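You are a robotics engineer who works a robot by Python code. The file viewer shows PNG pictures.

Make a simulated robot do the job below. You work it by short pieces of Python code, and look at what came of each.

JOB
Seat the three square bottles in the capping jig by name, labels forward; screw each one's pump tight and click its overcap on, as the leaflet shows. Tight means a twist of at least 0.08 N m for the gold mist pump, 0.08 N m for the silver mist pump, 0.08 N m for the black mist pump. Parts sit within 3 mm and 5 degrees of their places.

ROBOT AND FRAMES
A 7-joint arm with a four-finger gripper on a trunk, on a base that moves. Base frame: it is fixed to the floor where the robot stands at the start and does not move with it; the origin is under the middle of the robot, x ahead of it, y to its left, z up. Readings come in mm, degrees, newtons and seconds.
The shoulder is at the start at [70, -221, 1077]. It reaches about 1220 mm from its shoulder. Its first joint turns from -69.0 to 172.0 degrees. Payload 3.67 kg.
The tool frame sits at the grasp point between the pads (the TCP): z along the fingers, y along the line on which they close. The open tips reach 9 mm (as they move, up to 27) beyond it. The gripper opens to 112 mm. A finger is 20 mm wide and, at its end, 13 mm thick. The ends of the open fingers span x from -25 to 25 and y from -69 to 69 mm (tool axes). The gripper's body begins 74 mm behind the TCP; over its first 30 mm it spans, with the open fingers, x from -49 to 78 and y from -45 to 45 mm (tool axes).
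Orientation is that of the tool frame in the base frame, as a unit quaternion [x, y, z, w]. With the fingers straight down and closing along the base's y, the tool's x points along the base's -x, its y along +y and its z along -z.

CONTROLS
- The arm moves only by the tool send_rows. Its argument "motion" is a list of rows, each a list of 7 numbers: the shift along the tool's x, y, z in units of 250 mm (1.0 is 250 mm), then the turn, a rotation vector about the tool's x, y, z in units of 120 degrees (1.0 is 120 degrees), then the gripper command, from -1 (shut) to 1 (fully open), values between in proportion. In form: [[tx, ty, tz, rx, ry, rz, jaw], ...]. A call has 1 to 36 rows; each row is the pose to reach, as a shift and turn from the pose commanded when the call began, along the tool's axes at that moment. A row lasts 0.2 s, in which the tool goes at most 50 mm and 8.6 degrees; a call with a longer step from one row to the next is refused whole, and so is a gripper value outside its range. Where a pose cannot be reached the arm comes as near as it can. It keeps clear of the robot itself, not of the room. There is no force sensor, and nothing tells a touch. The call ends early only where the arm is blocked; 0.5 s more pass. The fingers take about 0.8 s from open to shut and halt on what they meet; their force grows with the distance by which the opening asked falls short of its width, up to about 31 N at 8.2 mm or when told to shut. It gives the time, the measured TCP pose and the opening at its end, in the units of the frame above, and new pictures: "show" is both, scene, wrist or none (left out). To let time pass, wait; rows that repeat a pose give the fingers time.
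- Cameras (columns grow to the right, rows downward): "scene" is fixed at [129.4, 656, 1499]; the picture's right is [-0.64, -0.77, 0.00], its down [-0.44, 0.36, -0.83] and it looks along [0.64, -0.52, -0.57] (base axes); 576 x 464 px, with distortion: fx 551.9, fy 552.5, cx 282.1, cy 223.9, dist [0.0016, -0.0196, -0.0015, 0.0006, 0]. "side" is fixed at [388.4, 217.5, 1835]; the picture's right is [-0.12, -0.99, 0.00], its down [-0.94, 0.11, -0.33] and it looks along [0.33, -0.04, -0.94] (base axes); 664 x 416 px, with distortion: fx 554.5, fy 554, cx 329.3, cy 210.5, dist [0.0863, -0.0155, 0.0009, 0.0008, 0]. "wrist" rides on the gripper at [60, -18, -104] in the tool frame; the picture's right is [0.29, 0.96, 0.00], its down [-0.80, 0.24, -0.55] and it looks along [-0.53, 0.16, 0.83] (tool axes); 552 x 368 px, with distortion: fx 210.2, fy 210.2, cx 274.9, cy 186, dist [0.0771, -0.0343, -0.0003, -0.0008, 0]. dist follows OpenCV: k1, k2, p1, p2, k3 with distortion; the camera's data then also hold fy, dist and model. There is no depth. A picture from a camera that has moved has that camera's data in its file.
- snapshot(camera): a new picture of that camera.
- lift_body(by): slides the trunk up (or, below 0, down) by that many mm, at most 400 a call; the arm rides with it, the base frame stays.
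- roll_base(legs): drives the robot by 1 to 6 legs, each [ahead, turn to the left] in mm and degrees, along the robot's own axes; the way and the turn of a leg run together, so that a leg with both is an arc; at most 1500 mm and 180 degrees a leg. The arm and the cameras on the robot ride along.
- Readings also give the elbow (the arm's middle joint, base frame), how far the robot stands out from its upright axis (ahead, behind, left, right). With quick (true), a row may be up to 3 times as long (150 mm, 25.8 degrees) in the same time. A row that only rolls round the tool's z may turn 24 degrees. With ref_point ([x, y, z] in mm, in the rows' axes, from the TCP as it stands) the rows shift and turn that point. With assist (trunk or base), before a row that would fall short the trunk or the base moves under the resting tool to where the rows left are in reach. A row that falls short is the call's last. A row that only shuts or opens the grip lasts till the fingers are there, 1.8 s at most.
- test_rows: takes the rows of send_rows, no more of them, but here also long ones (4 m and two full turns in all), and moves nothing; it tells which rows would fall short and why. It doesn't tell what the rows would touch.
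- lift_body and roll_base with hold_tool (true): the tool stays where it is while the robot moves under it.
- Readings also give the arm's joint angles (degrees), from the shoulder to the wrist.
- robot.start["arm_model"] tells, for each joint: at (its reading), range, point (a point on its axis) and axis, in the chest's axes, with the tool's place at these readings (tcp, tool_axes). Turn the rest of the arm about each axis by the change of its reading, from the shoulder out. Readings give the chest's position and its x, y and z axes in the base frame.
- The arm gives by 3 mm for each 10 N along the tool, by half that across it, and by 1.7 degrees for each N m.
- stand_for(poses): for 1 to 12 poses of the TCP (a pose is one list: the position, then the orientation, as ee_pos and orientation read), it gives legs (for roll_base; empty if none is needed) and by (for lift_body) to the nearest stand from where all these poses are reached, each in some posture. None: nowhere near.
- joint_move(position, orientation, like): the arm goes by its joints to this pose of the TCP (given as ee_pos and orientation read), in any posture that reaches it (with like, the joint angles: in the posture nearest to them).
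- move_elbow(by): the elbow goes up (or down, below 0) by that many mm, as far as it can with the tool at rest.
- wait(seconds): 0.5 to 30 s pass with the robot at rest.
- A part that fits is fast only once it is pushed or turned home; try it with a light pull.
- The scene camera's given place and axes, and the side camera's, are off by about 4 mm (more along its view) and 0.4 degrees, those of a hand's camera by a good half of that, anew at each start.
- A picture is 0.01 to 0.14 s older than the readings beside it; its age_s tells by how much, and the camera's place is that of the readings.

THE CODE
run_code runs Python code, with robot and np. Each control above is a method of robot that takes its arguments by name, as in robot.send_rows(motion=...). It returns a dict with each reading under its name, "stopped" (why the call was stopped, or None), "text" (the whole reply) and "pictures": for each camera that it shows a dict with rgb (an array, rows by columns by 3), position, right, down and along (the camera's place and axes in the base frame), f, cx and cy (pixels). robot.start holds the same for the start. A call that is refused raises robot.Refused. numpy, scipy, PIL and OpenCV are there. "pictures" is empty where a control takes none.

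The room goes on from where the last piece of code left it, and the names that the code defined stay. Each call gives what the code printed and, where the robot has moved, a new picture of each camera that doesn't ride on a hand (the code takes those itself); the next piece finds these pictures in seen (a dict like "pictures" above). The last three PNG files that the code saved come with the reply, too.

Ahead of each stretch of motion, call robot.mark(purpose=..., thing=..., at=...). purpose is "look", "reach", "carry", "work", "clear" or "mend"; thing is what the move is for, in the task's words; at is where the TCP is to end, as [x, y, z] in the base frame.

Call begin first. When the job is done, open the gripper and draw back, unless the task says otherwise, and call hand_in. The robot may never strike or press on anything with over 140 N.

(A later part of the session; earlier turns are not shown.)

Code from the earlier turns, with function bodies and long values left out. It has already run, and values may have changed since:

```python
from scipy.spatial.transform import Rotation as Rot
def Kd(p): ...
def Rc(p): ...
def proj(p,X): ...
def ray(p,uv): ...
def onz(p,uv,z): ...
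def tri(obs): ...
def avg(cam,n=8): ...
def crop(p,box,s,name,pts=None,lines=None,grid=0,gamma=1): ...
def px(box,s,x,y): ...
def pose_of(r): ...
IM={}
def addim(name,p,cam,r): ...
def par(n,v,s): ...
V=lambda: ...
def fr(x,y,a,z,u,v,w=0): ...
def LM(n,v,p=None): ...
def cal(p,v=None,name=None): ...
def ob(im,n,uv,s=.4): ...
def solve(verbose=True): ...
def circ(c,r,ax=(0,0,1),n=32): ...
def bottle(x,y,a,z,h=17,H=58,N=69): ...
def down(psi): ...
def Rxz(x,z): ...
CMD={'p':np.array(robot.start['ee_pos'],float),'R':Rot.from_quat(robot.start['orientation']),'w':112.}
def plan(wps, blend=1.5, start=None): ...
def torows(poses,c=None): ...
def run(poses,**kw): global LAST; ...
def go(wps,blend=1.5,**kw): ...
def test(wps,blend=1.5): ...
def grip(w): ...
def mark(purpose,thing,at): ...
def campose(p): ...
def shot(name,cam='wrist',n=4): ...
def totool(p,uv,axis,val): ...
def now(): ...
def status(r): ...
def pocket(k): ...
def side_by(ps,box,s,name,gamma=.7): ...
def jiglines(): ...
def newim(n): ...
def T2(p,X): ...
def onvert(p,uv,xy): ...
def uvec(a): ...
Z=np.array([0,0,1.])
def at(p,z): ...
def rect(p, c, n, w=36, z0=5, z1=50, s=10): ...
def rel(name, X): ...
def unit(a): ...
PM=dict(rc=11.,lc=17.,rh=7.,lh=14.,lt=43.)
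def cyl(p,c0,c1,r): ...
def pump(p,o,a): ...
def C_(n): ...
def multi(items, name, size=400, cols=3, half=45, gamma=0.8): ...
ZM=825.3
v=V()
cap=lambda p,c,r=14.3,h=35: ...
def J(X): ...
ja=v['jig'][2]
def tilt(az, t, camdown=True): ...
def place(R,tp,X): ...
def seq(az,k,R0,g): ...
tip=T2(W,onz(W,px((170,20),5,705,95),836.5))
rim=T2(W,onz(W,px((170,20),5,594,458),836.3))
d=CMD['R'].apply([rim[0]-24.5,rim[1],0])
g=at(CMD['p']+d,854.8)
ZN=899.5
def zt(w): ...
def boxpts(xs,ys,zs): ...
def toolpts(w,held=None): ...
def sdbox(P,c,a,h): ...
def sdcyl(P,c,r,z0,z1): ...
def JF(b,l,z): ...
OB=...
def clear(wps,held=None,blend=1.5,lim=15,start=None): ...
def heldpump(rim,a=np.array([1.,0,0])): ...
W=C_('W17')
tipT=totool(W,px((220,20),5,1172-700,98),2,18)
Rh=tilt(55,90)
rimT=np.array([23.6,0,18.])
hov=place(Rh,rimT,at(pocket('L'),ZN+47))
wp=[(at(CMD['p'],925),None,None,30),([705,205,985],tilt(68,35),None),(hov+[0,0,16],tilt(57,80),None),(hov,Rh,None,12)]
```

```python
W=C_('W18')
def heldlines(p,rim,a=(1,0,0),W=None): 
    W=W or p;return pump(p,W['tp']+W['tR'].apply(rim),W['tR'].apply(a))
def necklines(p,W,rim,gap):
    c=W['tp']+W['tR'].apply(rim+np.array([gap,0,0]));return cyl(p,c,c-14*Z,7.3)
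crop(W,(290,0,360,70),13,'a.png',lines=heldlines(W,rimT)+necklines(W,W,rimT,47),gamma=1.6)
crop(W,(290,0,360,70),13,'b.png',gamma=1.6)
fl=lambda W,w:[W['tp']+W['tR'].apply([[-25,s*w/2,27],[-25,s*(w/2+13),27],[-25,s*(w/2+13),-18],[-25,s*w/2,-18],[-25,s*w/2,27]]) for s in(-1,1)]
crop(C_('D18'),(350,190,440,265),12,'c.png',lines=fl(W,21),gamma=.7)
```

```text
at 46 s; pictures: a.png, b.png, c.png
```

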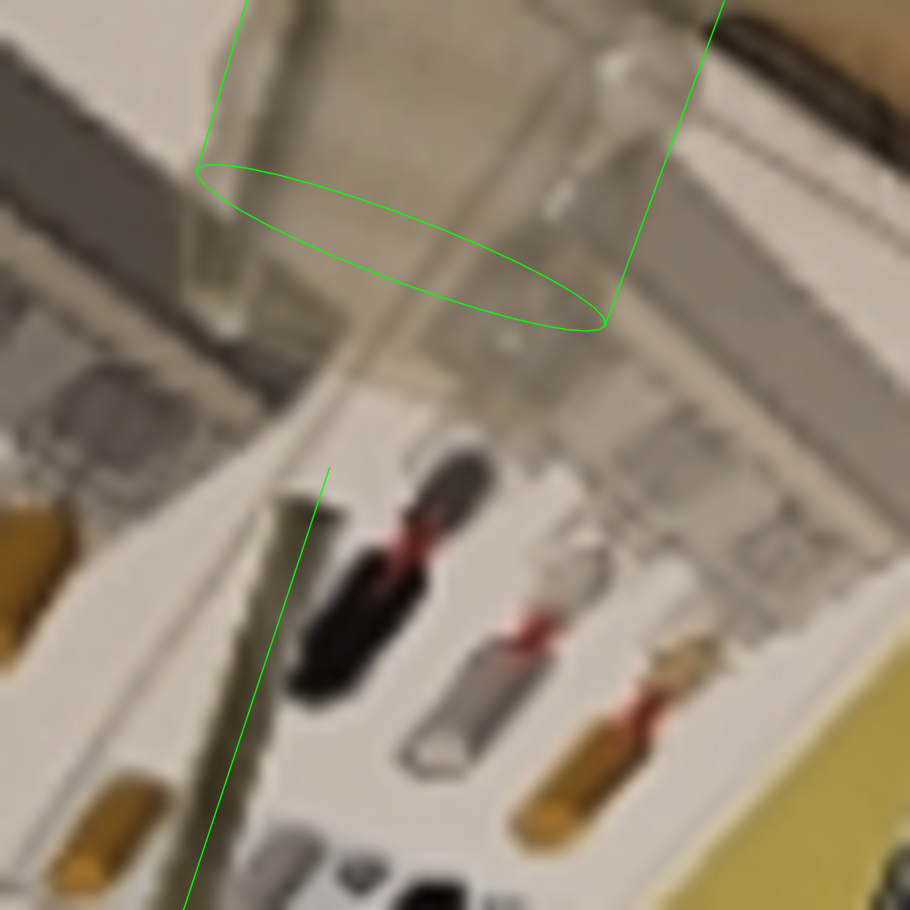

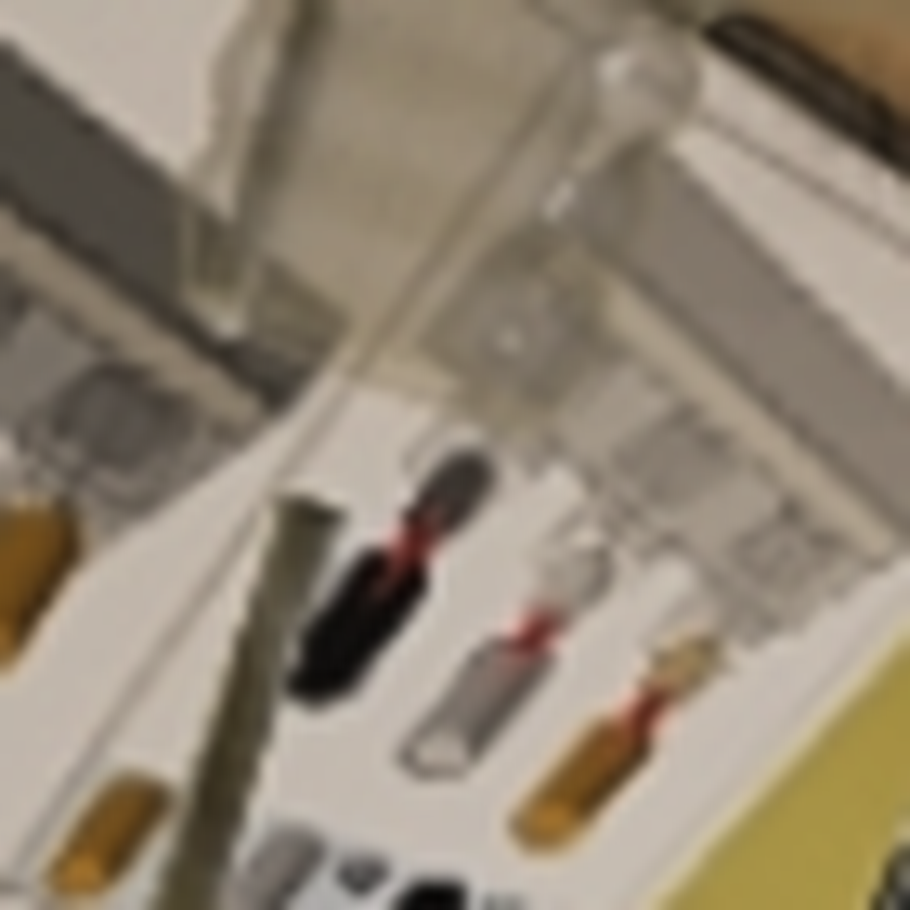

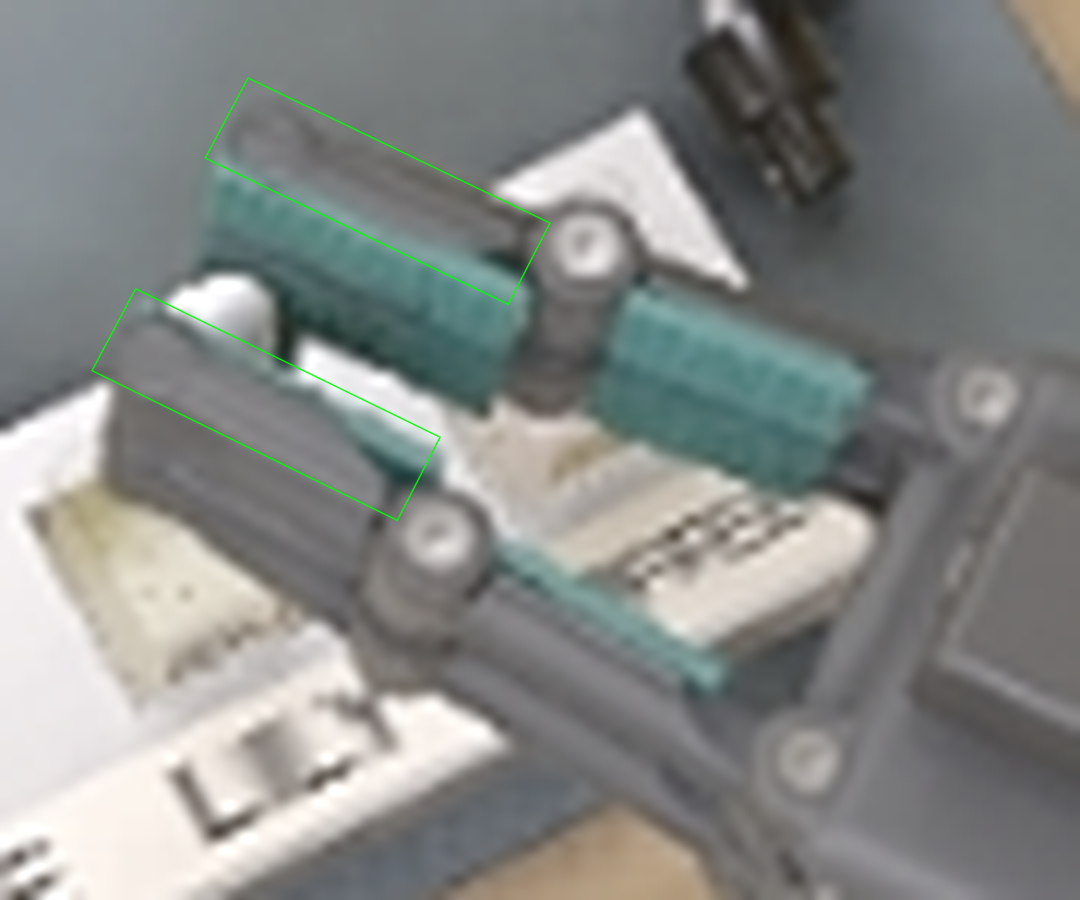

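```python
p1=CMD['p']+CMD['R'].apply([0,.5,0])
go([(p1-8*Z,None,None,6),(p1-37*Z,None,None,10)])
shot('W19');shot('S19','scene')
W=C_('W19')
crop(W,(255,70,345,160),11,'a.png',lines=heldlines(W,rimT)+necklines(W,W,rimT,7.3))
crop(W,(255,70,345,160),11,'b.png')
crop(IM['S19'],(295,230,365,295),12,'c.png')
```

```text
t 47.4 pos [660.4 105.6 930.3] ee [659.5, 106.4, 932.5] err [ 0.2  1.8 -2.8] rot err(base) [0.01 0.02 0.24] grip 20.3 J [122.1, 18.0, 32.5, 127.8, -44.8, 61.9, -24.1] stopped None
at 47 s; pictures: scene, side, a.png, b.png, c.png
```

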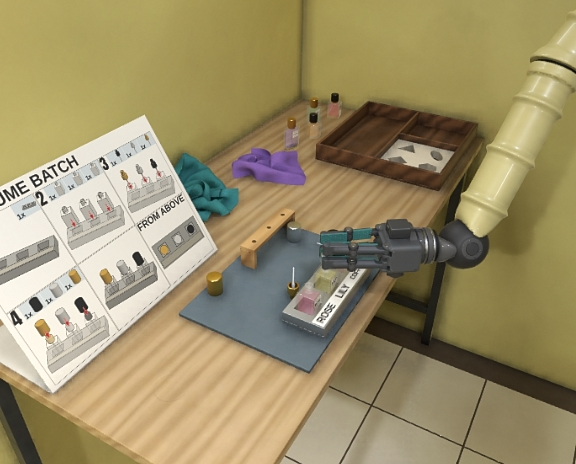

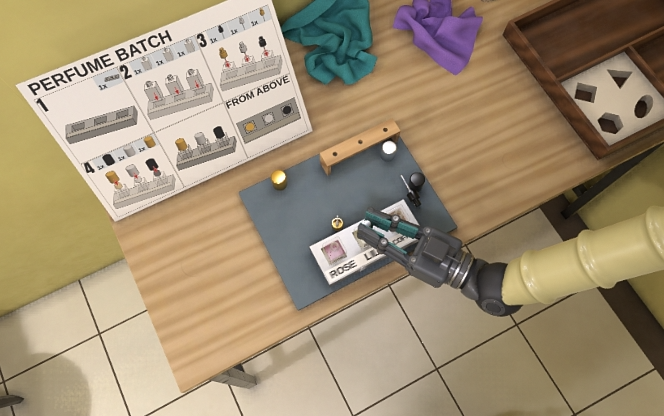

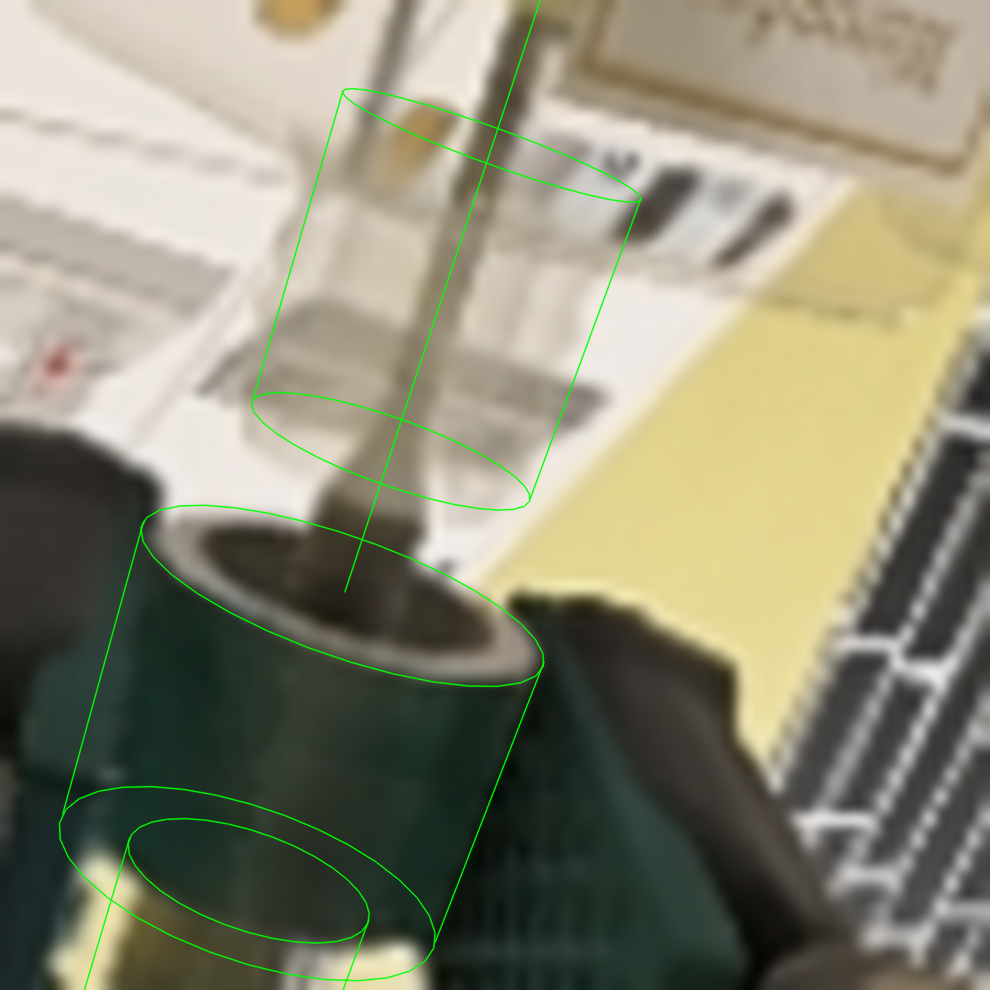

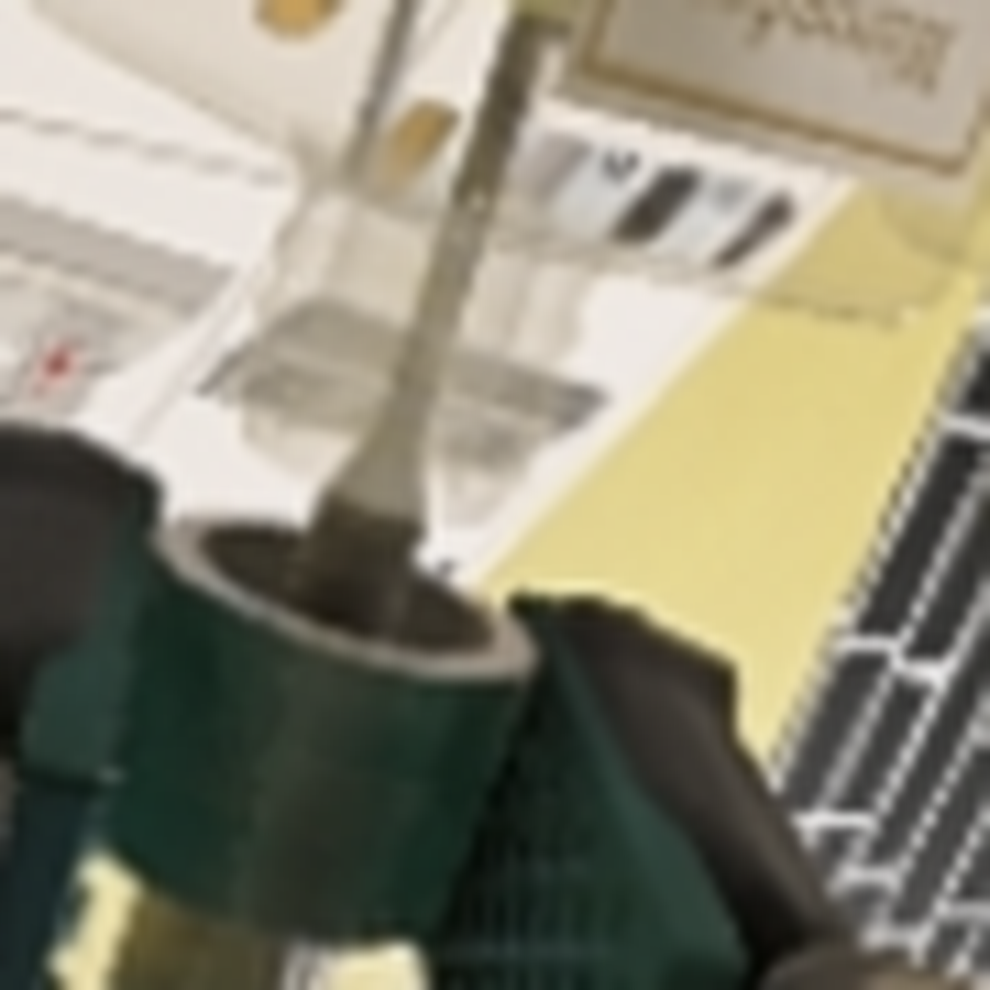

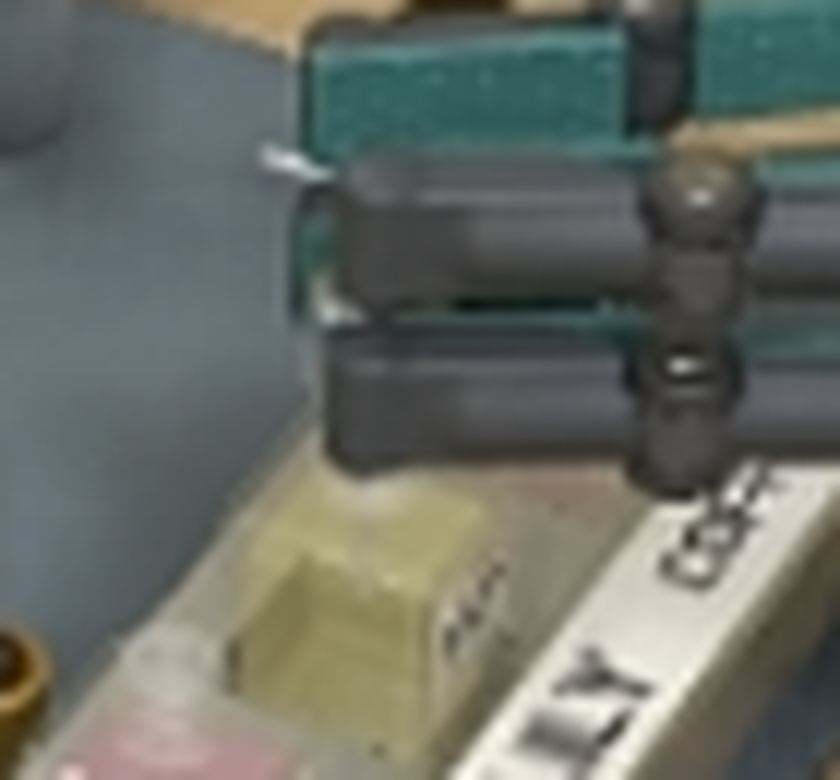

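```python
go([(CMD['p']-11.5*Z,None,None,4)])
shot('W20')
W=C_('W20');PM['rc']=10.6;PM['lt']=40.2
crop(W,(235,60,365,190),8,'a.png',lines=heldlines(W,rimT))
```

```text
t 48.7 pos [661.9 104.4 921.8] ee [660.2, 105.4, 922.1] err [1.7 0.6 0.2] rot err(base) [0.   0.05 0.32] grip 20.3 J [121.1, 17.8, 32.1, 127.4, -45.5, 62.5, -24.3] stopped None
at 49 s; pictures: scene, side, a.png
```

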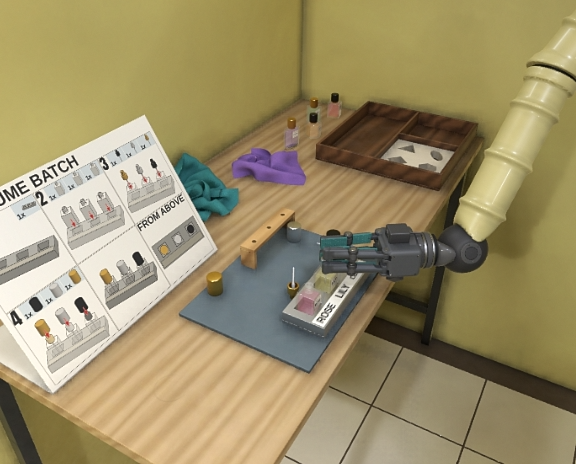

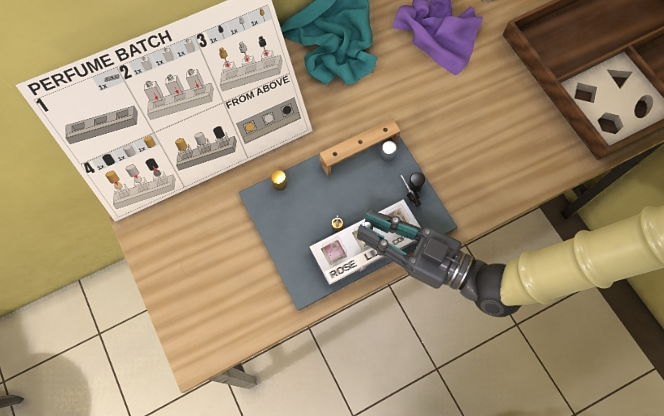

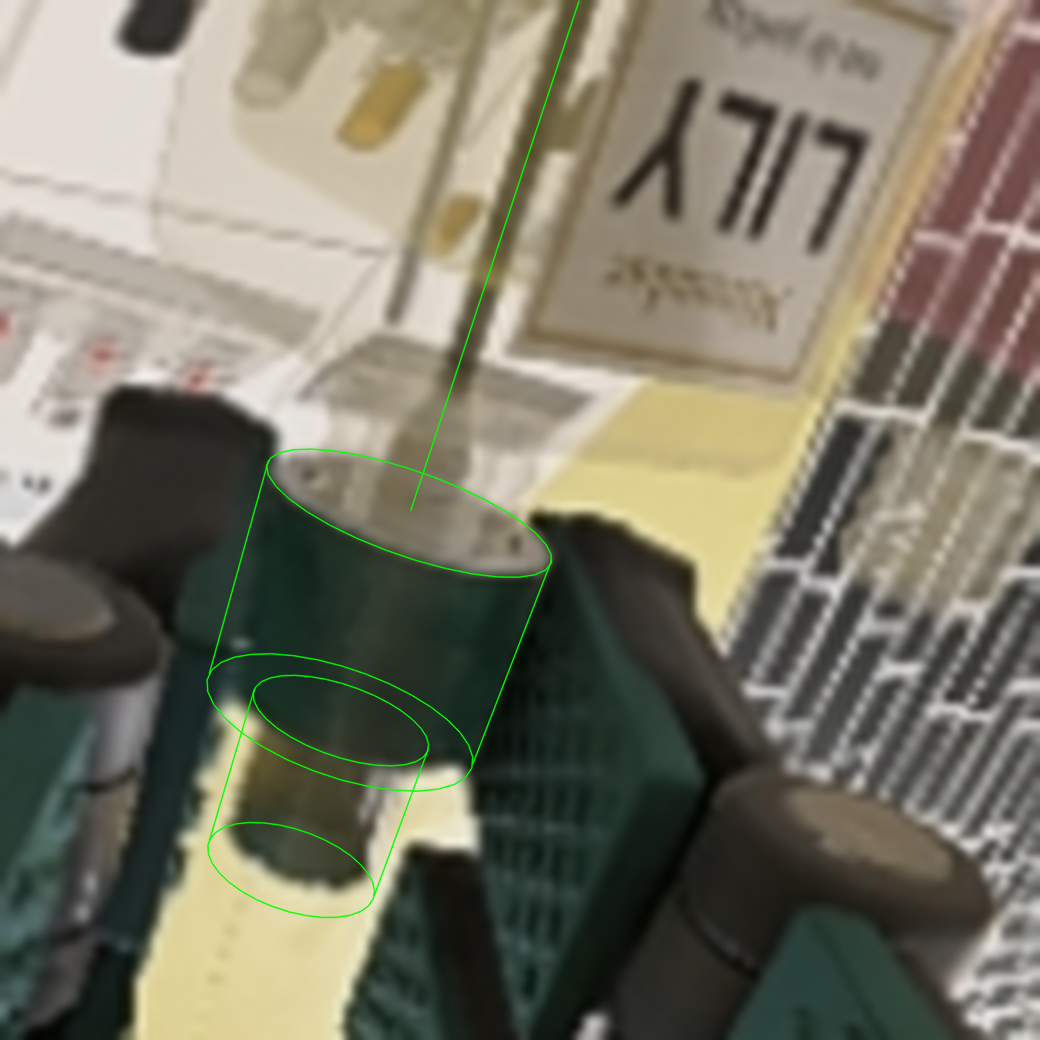

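```python
PM.update(rc=10.5,lc=15.7,rh=6.2,lh=12.2)
grip(34)
shot('W21')
W=C_('W21')
crop(W,(235,60,365,190),8,'a.png',lines=heldlines(W,rimT))
```

```text
t 49.3 pos [662.2 104.1 921.5] ee [660.4, 105.2, 921.9] err [ 1.9  0.3 -0.1] rot err(base) [0.02 0.07 0.32] grip 34.7 J [121.1, 17.8, 32.1, 127.3, -45.5, 62.5, -24.3] stopped None
at 49 s; pictures: scene, side, a.png
```

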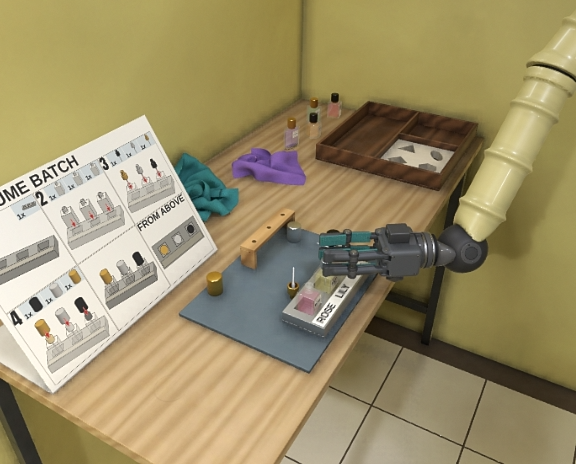

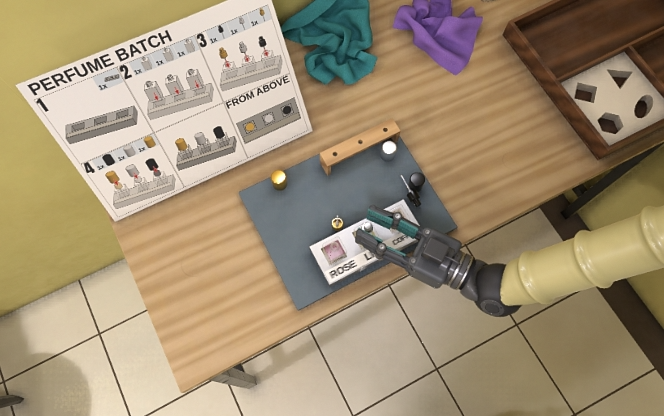

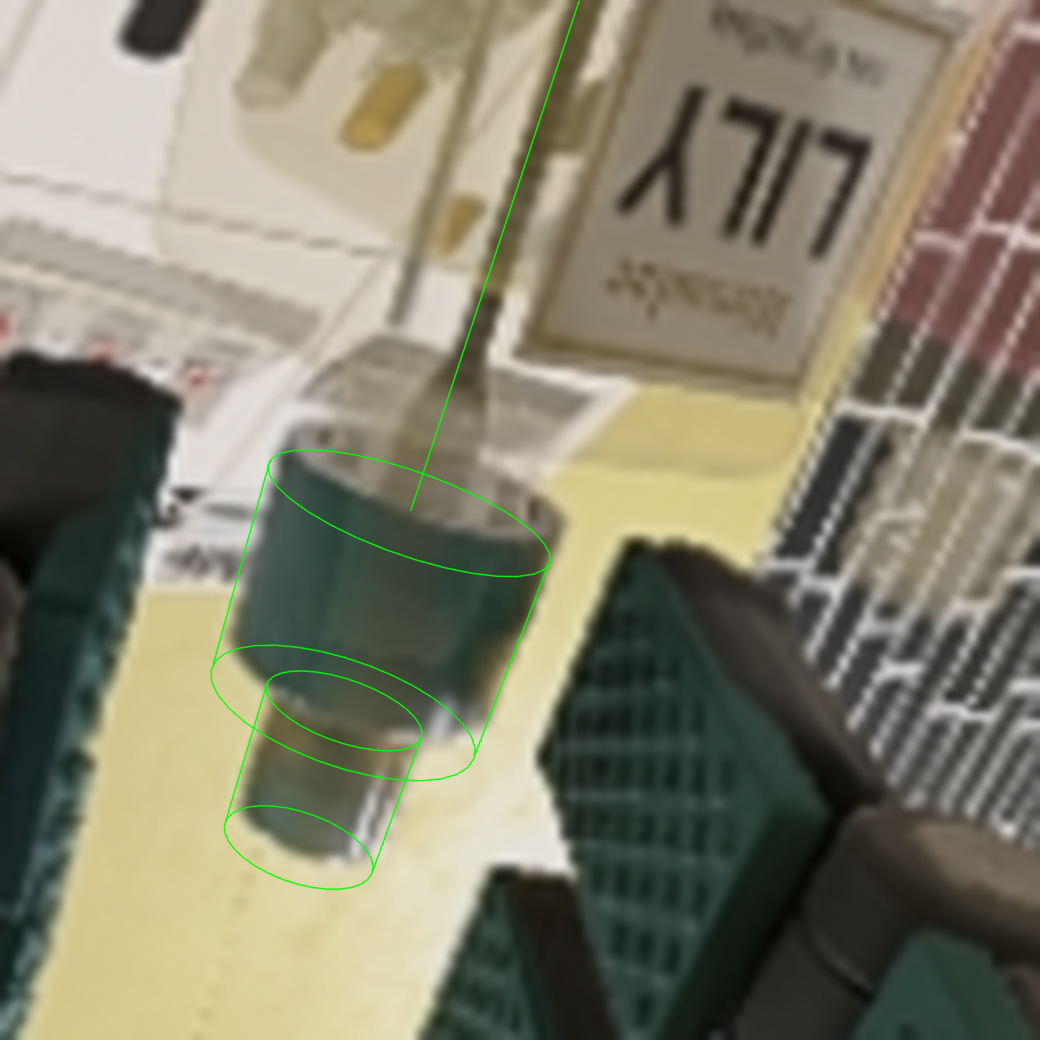

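```python
def pivot(k,az0,psi1,ztcp=923.5,w=34):
    wp=[];c=pocket(k)
    for t in(75,60,45,30,15,0):
        f=1-t/90;az=az0+(psi1-180-az0)*f**1.6;R=tilt(az,t)
        p=at(c,0)-uvec(az)*(18*np.sin(np.radians(t))*(1-.4*f));p[2]=ztcp-27+25*np.sin(np.radians(t))+27*np.cos(np.radians(t))+5*np.sin(np.pi*f)
        wp.append((p,R,w))
    return wp
wp=pivot('L',55,340)
clear(wp);test(wp)
mark('reach','silver mist pump',wp[-1][0])
r=go(wp);print(r['text'])
shot('W22');W=C_('W22')
crop(W,(215,90,345,220),8,'a.png',lines=pump(W,at(pocket('L'),894),-Z))
crop(W,(0,0,552,368),2,'b.png',lines=jiglines())
```

```text
19 rows; near: {('finger', 'botL'): (9.1, 1), ('finger', 'botC'): (9.5, 1), ('finger', 'botR'): (14.0, 19)}
19 rows
every row is in reach
t 55.5 pos [671.9 119.  922.2] ee [670.6, 118.2, 924.3] err [ 1.   0.8 -1.3] rot err(base) [ 0.04 -0.   -0.04] grip 34.7 J [128.0, 7.7, 52.1, 100.9, -52.3, -58.2, -91.1] stopped None
time: 55.5
ee_pos: [670.6, 118.2, 924.3]
orientation: [0.985, -0.173, 0.0, 0.0]
grip_width: 34.7
joint angles: [128.0, 7.7, 52.1, 100.9, -52.3, -58.2, -91.1]
elbow: [492.4, -264.0, 1377.2]
joints allow a turn about the tool's z of: [150.0, -90.0]
trunk travel left (down, up): [-525.0, 315.0]
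robot x, y, heading: [5.2, 0.4, 0.1]
stands out: [759.0, 280.0, 300.0, 343.0]
chest position: [0.2, -0.5, 1077.8]
chest axes: [[1.0, 0.0, -0.0001], [0.0, 1.0, 0.0002], [0.0001, -0.0002, 1.0]]
at 56 s; pictures: scene, side, a.png, b.png
```

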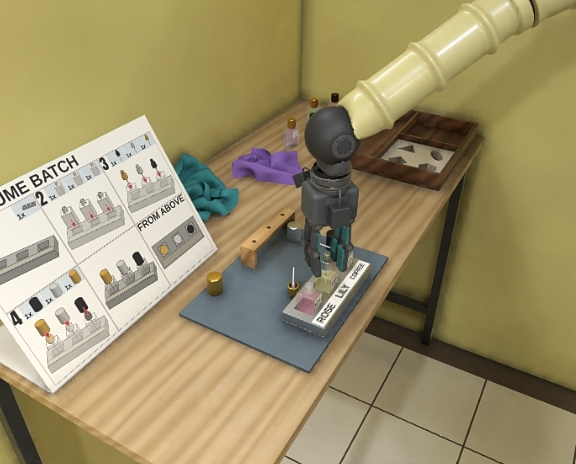

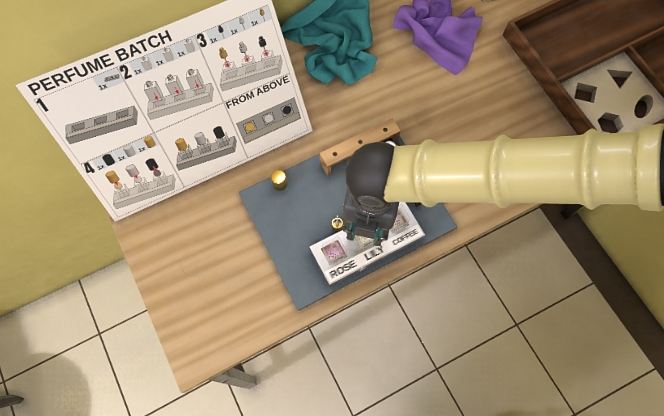

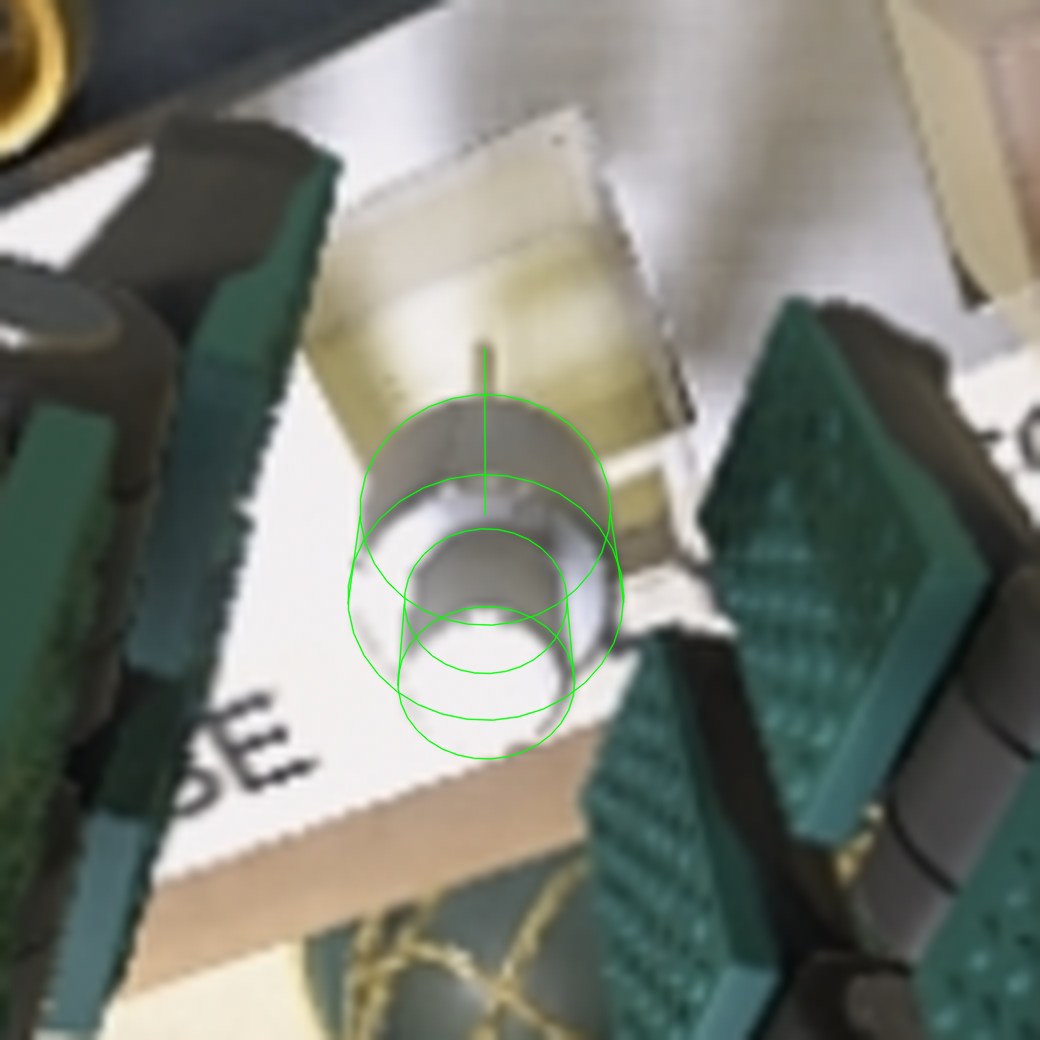

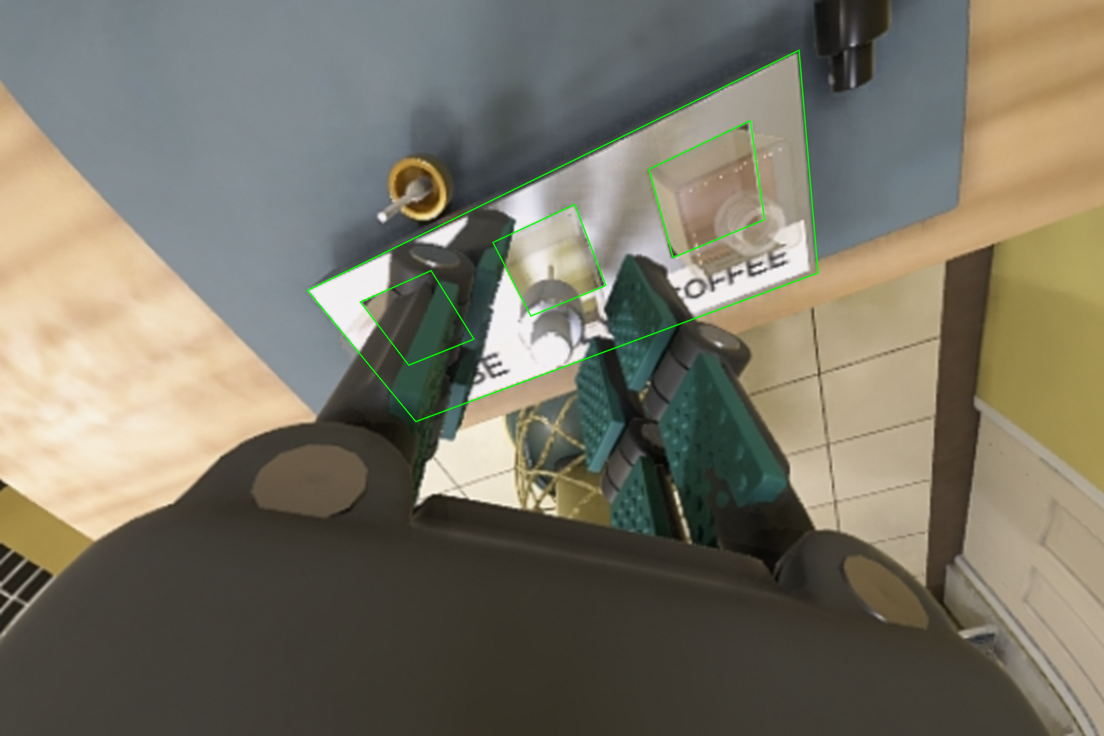

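```python
def rollposes(deg,dz=0,w=None,step=20,c=None,dxy=(0,0)):
    c=c or CMD;n=int(np.ceil(abs(deg)/step))+1;w=c['w'] if w is None else w
    inc=np.ones(n);inc[0]=inc[-1]=.5;f=np.cumsum(inc)/inc.sum()
    return [(c['p']+np.array([dxy[0],dxy[1],dz])*k,c['R']*Rot.from_rotvec([0,0,np.radians(deg*k)]),w) for k in f]
for d in(140,180,220,260,300,-80,-100):
    print(d,robot.test_rows(motion=torows(rollposes(d)))['text'])
```

```text
140 every row is in reach
180 every row is in reach
220 every row is in reach
260 every row is in reach
300 every row is in reach
-80 every row is in reach
-100 would fall short: row 6 (row 6: joint 7 at its end (1 is at the shoulder); short by 1.0 mm and 5.0 degrees; another posture of the arm reaches the last pose; with assist the robot looks for a place from which the rows are in reach)
at 56 s; pictures: scene, side
```

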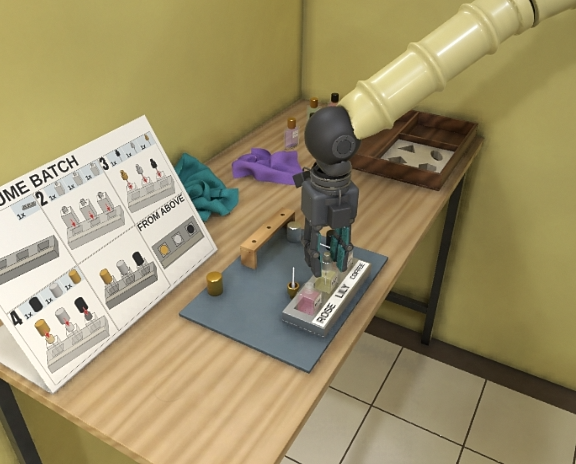

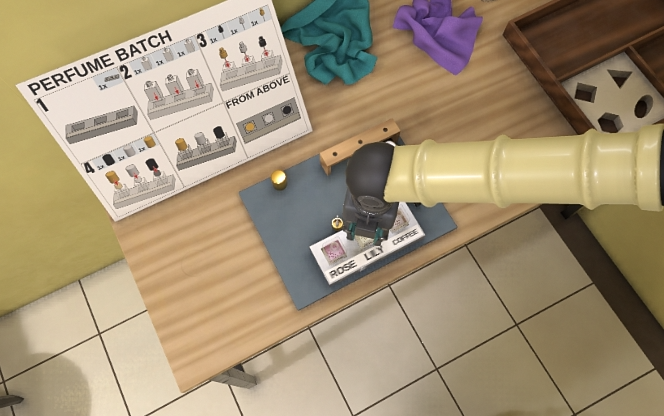

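```python
mark('work','silver mist pump',CMD['p']-5*Z)
go([(CMD['p']+[-.6,-.6,0],None,24,5)],blend=1)
grip(15.5)
shot('W23')
r=run(rollposes(140,-2.0))
shot('W24')
side_by([IM['W23'],IM['W24']],(230,90,330,200),7,'a.png',gamma=1.3)
print(r['text'])
```

```text
t 56.3 pos [671.2 117.7 922.3] ee [669.9, 118.9, 923.1] err [ 0.8  0.1 -1.2] rot err(base) [ 0.11 -0.08  0.01] grip 23.7 J [128.1, 7.7, 52.1, 101.1, -52.3, -58.1, -91.0] stopped None
t 56.9 pos [671.4 117.6 922.2] ee [670.1, 118.8, 923.1] err [ 1.  -0.1 -1.3] rot err(base) [ 0.15 -0.07  0.01] grip 18.0 J [128.0, 7.7, 52.1, 101.1, -52.3, -58.0, -91.0] stopped None
t 58.9 pos [669.8 117.6 921.9] ee [670.7, 118.8, 921.9] err [-0.6  0.   0.4] rot err(base) [ 0.16 -0.14 -0.09] grip 18.0 J [144.7, -12.1, 28.9, 101.2, -11.0, -42.6, 18.4] stopped None
time: 58.9
ee_pos: [670.7, 118.8, 921.9]
orientation: [-0.174, 0.985, 0.001, 0.002]
grip_width: 18.0
joint angles: [144.7, -12.1, 28.9, 101.2, -11.0, -42.6, 18.4]
elbow: [388.1, -94.5, 1469.6]
joints allow a turn about the tool's z of: [10.0, -230.0]
trunk travel left (down, up): [-525.0, 315.0]
robot x, y, heading: [5.2, 0.4, 0.1]
stands out: [740.0, 280.0, 300.0, 301.0]
chest position: [0.1, -0.4, 1078.0]
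chest axes: [[1.0, -0.0001, -0.0001], [0.0001, 1.0, 0.0001], [0.0001, -0.0001, 1.0]]
at 59 s; pictures: scene, side, a.png
```

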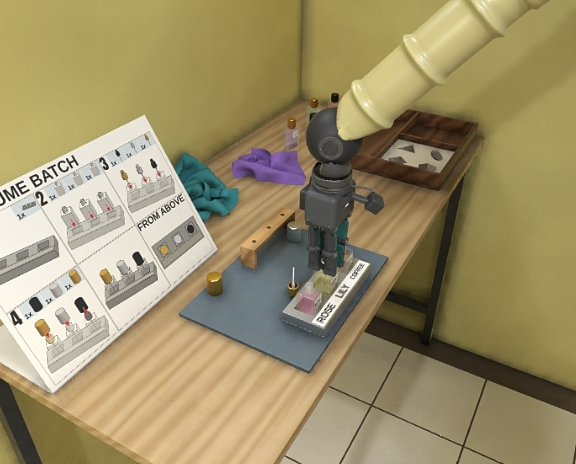

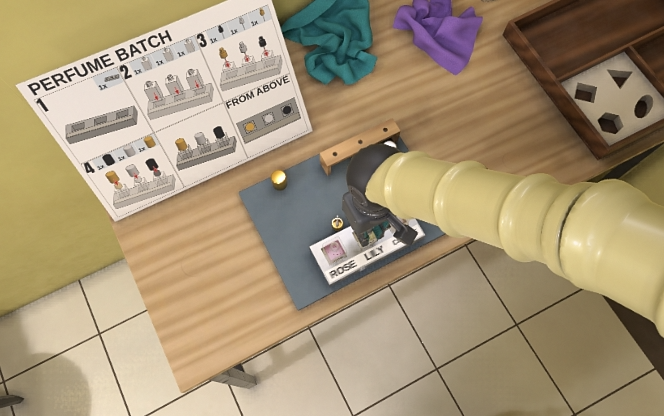

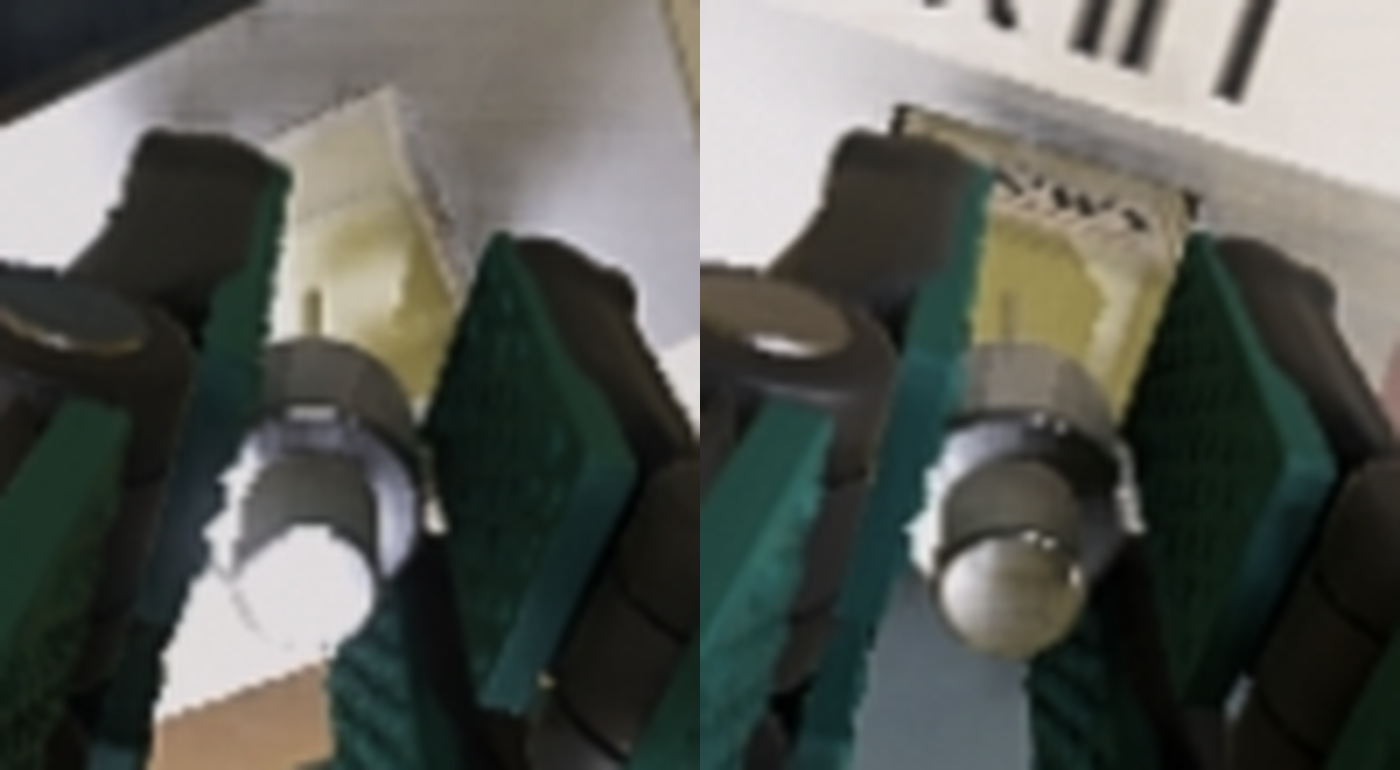

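```python
shot('S24','scene')
r=run(rollposes(150,-1.2))
shot('W25');shot('S25','scene')
side_by([IM['W24'],IM['W25']],(230,90,330,200),7,'a.png',gamma=1.0)
side_by([IM['S24'],IM['S25']],(295,240,355,305),11,'b.png',gamma=.8)
crop(C_('W25'),(0,0,552,368),2,'c.png',lines=jiglines())
```

```text
t 61.0 pos [670.2 118.9 920.4] ee [669.5, 117.8, 920.9] err [-0.1  1.2  0.1] rot err(base) [ 0.01 -0.17 -0.37] grip 18.0 J [145.4, -13.5, 27.7, 101.2, -8.3, -42.3, 166.6] stopped None
at 61 s; pictures: scene, side, a.png, b.png, c.png
```

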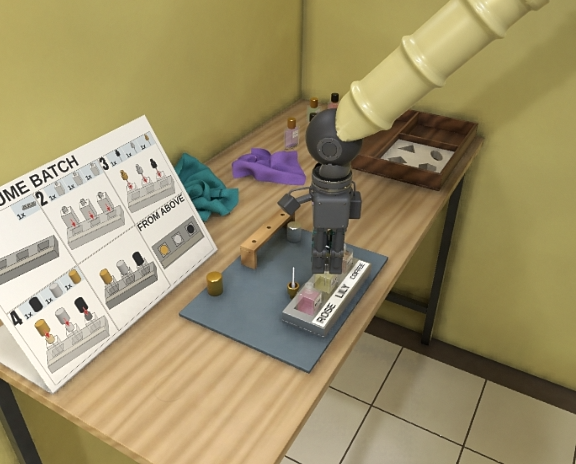

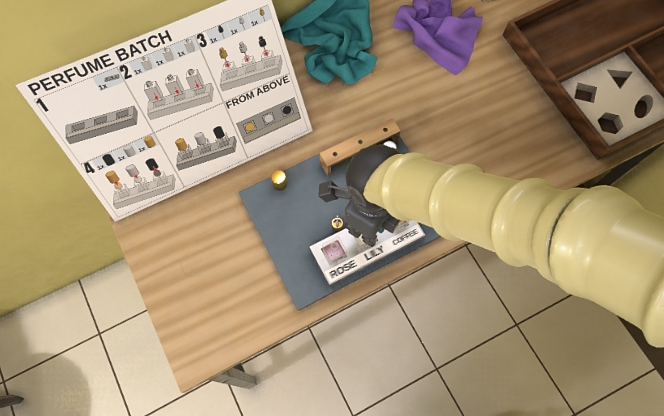

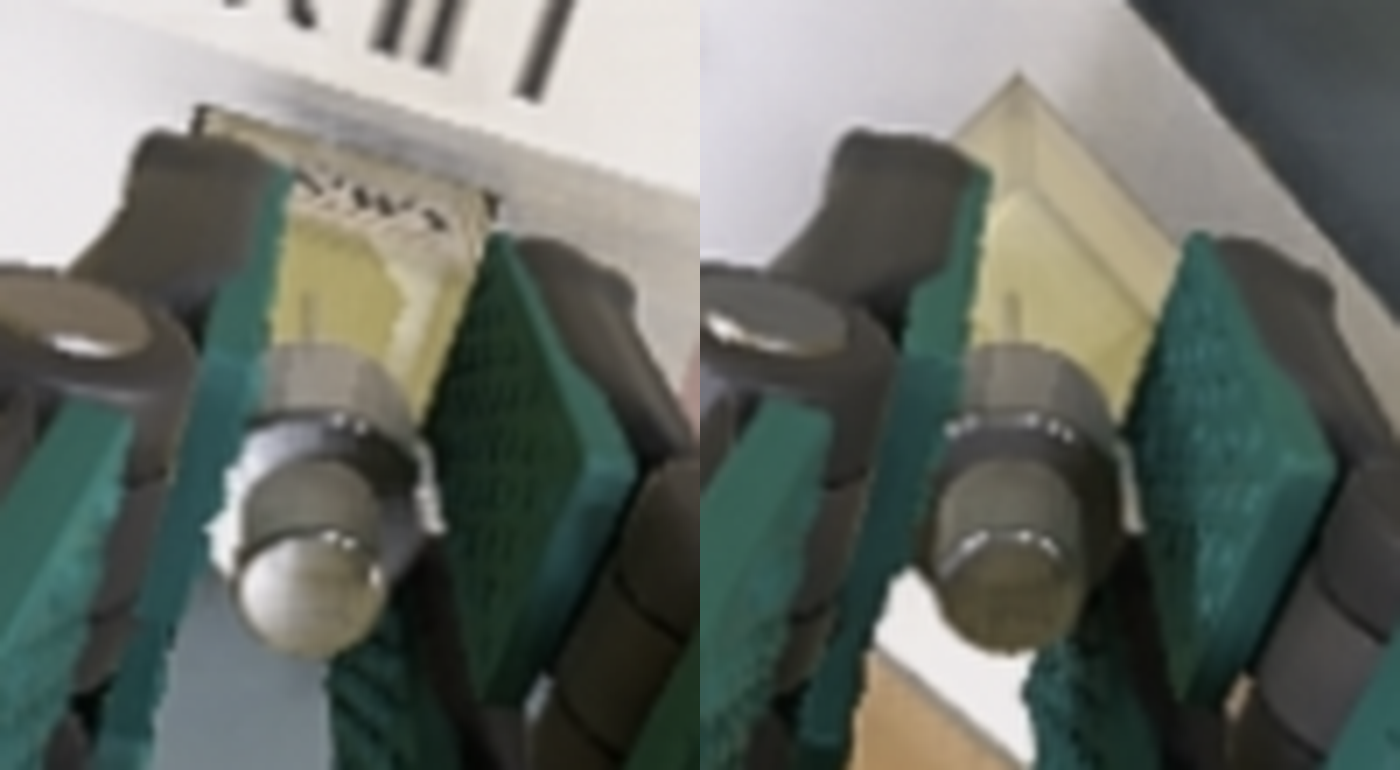

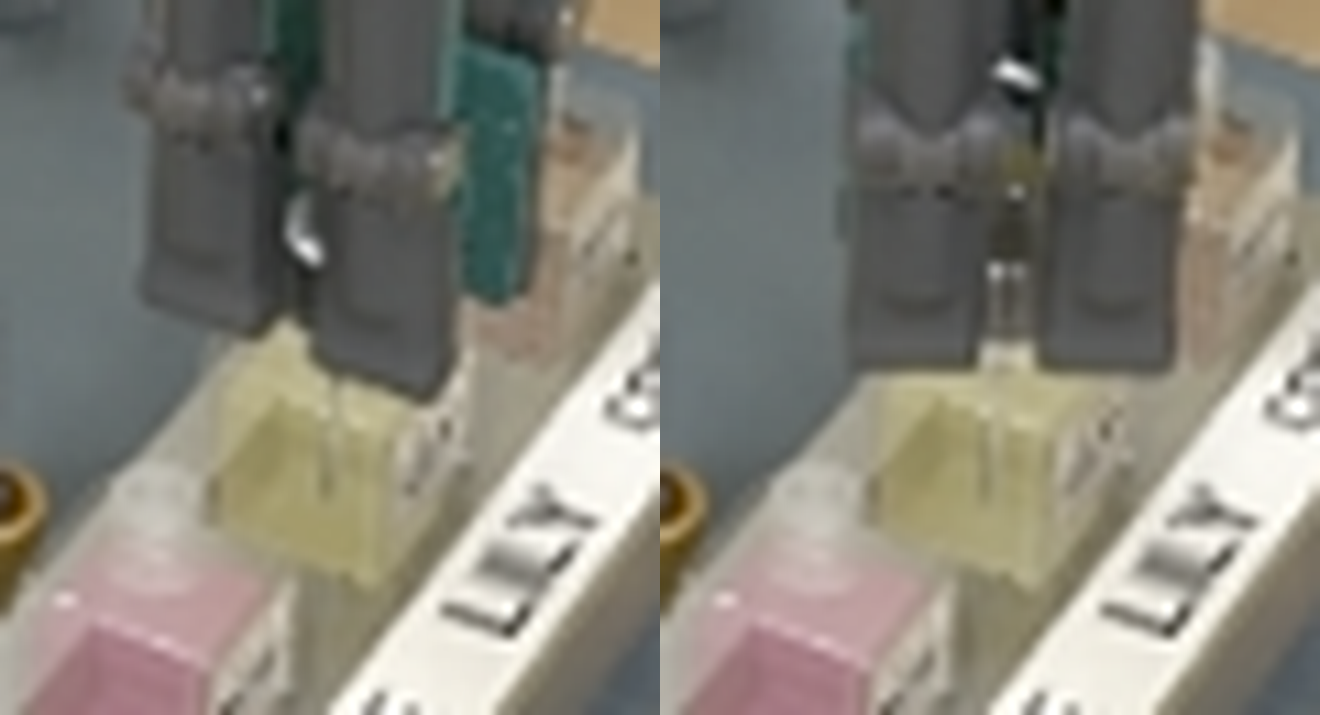

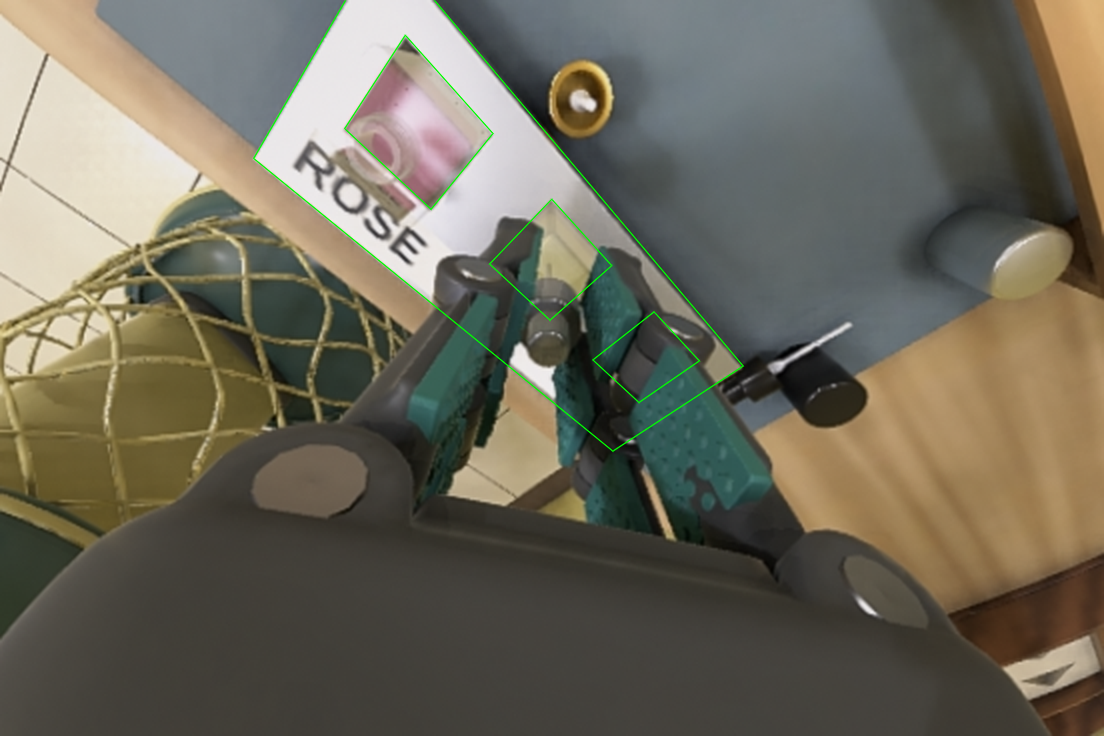

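```python
def rewind(deg,dz=0,w=28):
    run([(CMD['p'],CMD['R'],w)]+rollposes(-deg,dz,w=w,step=23))
rewind(260,dz=-.3)
shot('W26')
grip(15.3)
shot('W27');shot('S27','scene')
side_by([IM['W26'],IM['W27']],(230,90,330,200),7,'a.png',gamma=1.0)
crop(IM['S27'],(295,240,355,305),13,'b.png',gamma=.8)
```

```text
t 64.4 pos [669.5 117.3 919.1] ee [668.8, 118.3, 920.0] err [-0.9 -0.3 -0.9] rot err(base) [ 0.13 -0.33  0.08] grip 27.6 J [115.4, 15.0, 67.2, 101.3, -67.9, -70.9, -52.5] stopped None
t 65.6 pos [671.6 116.1 919.9] ee [668.9, 117.9, 919.7] err [ 1.2 -1.5 -0.1] rot err(base) [ 0.13 -0.38  0.15] grip 18.2 J [115.0, 15.2, 67.6, 101.5, -68.6, -71.1, -52.2] stopped None
at 66 s; pictures: scene, side, a.png, b.png
```

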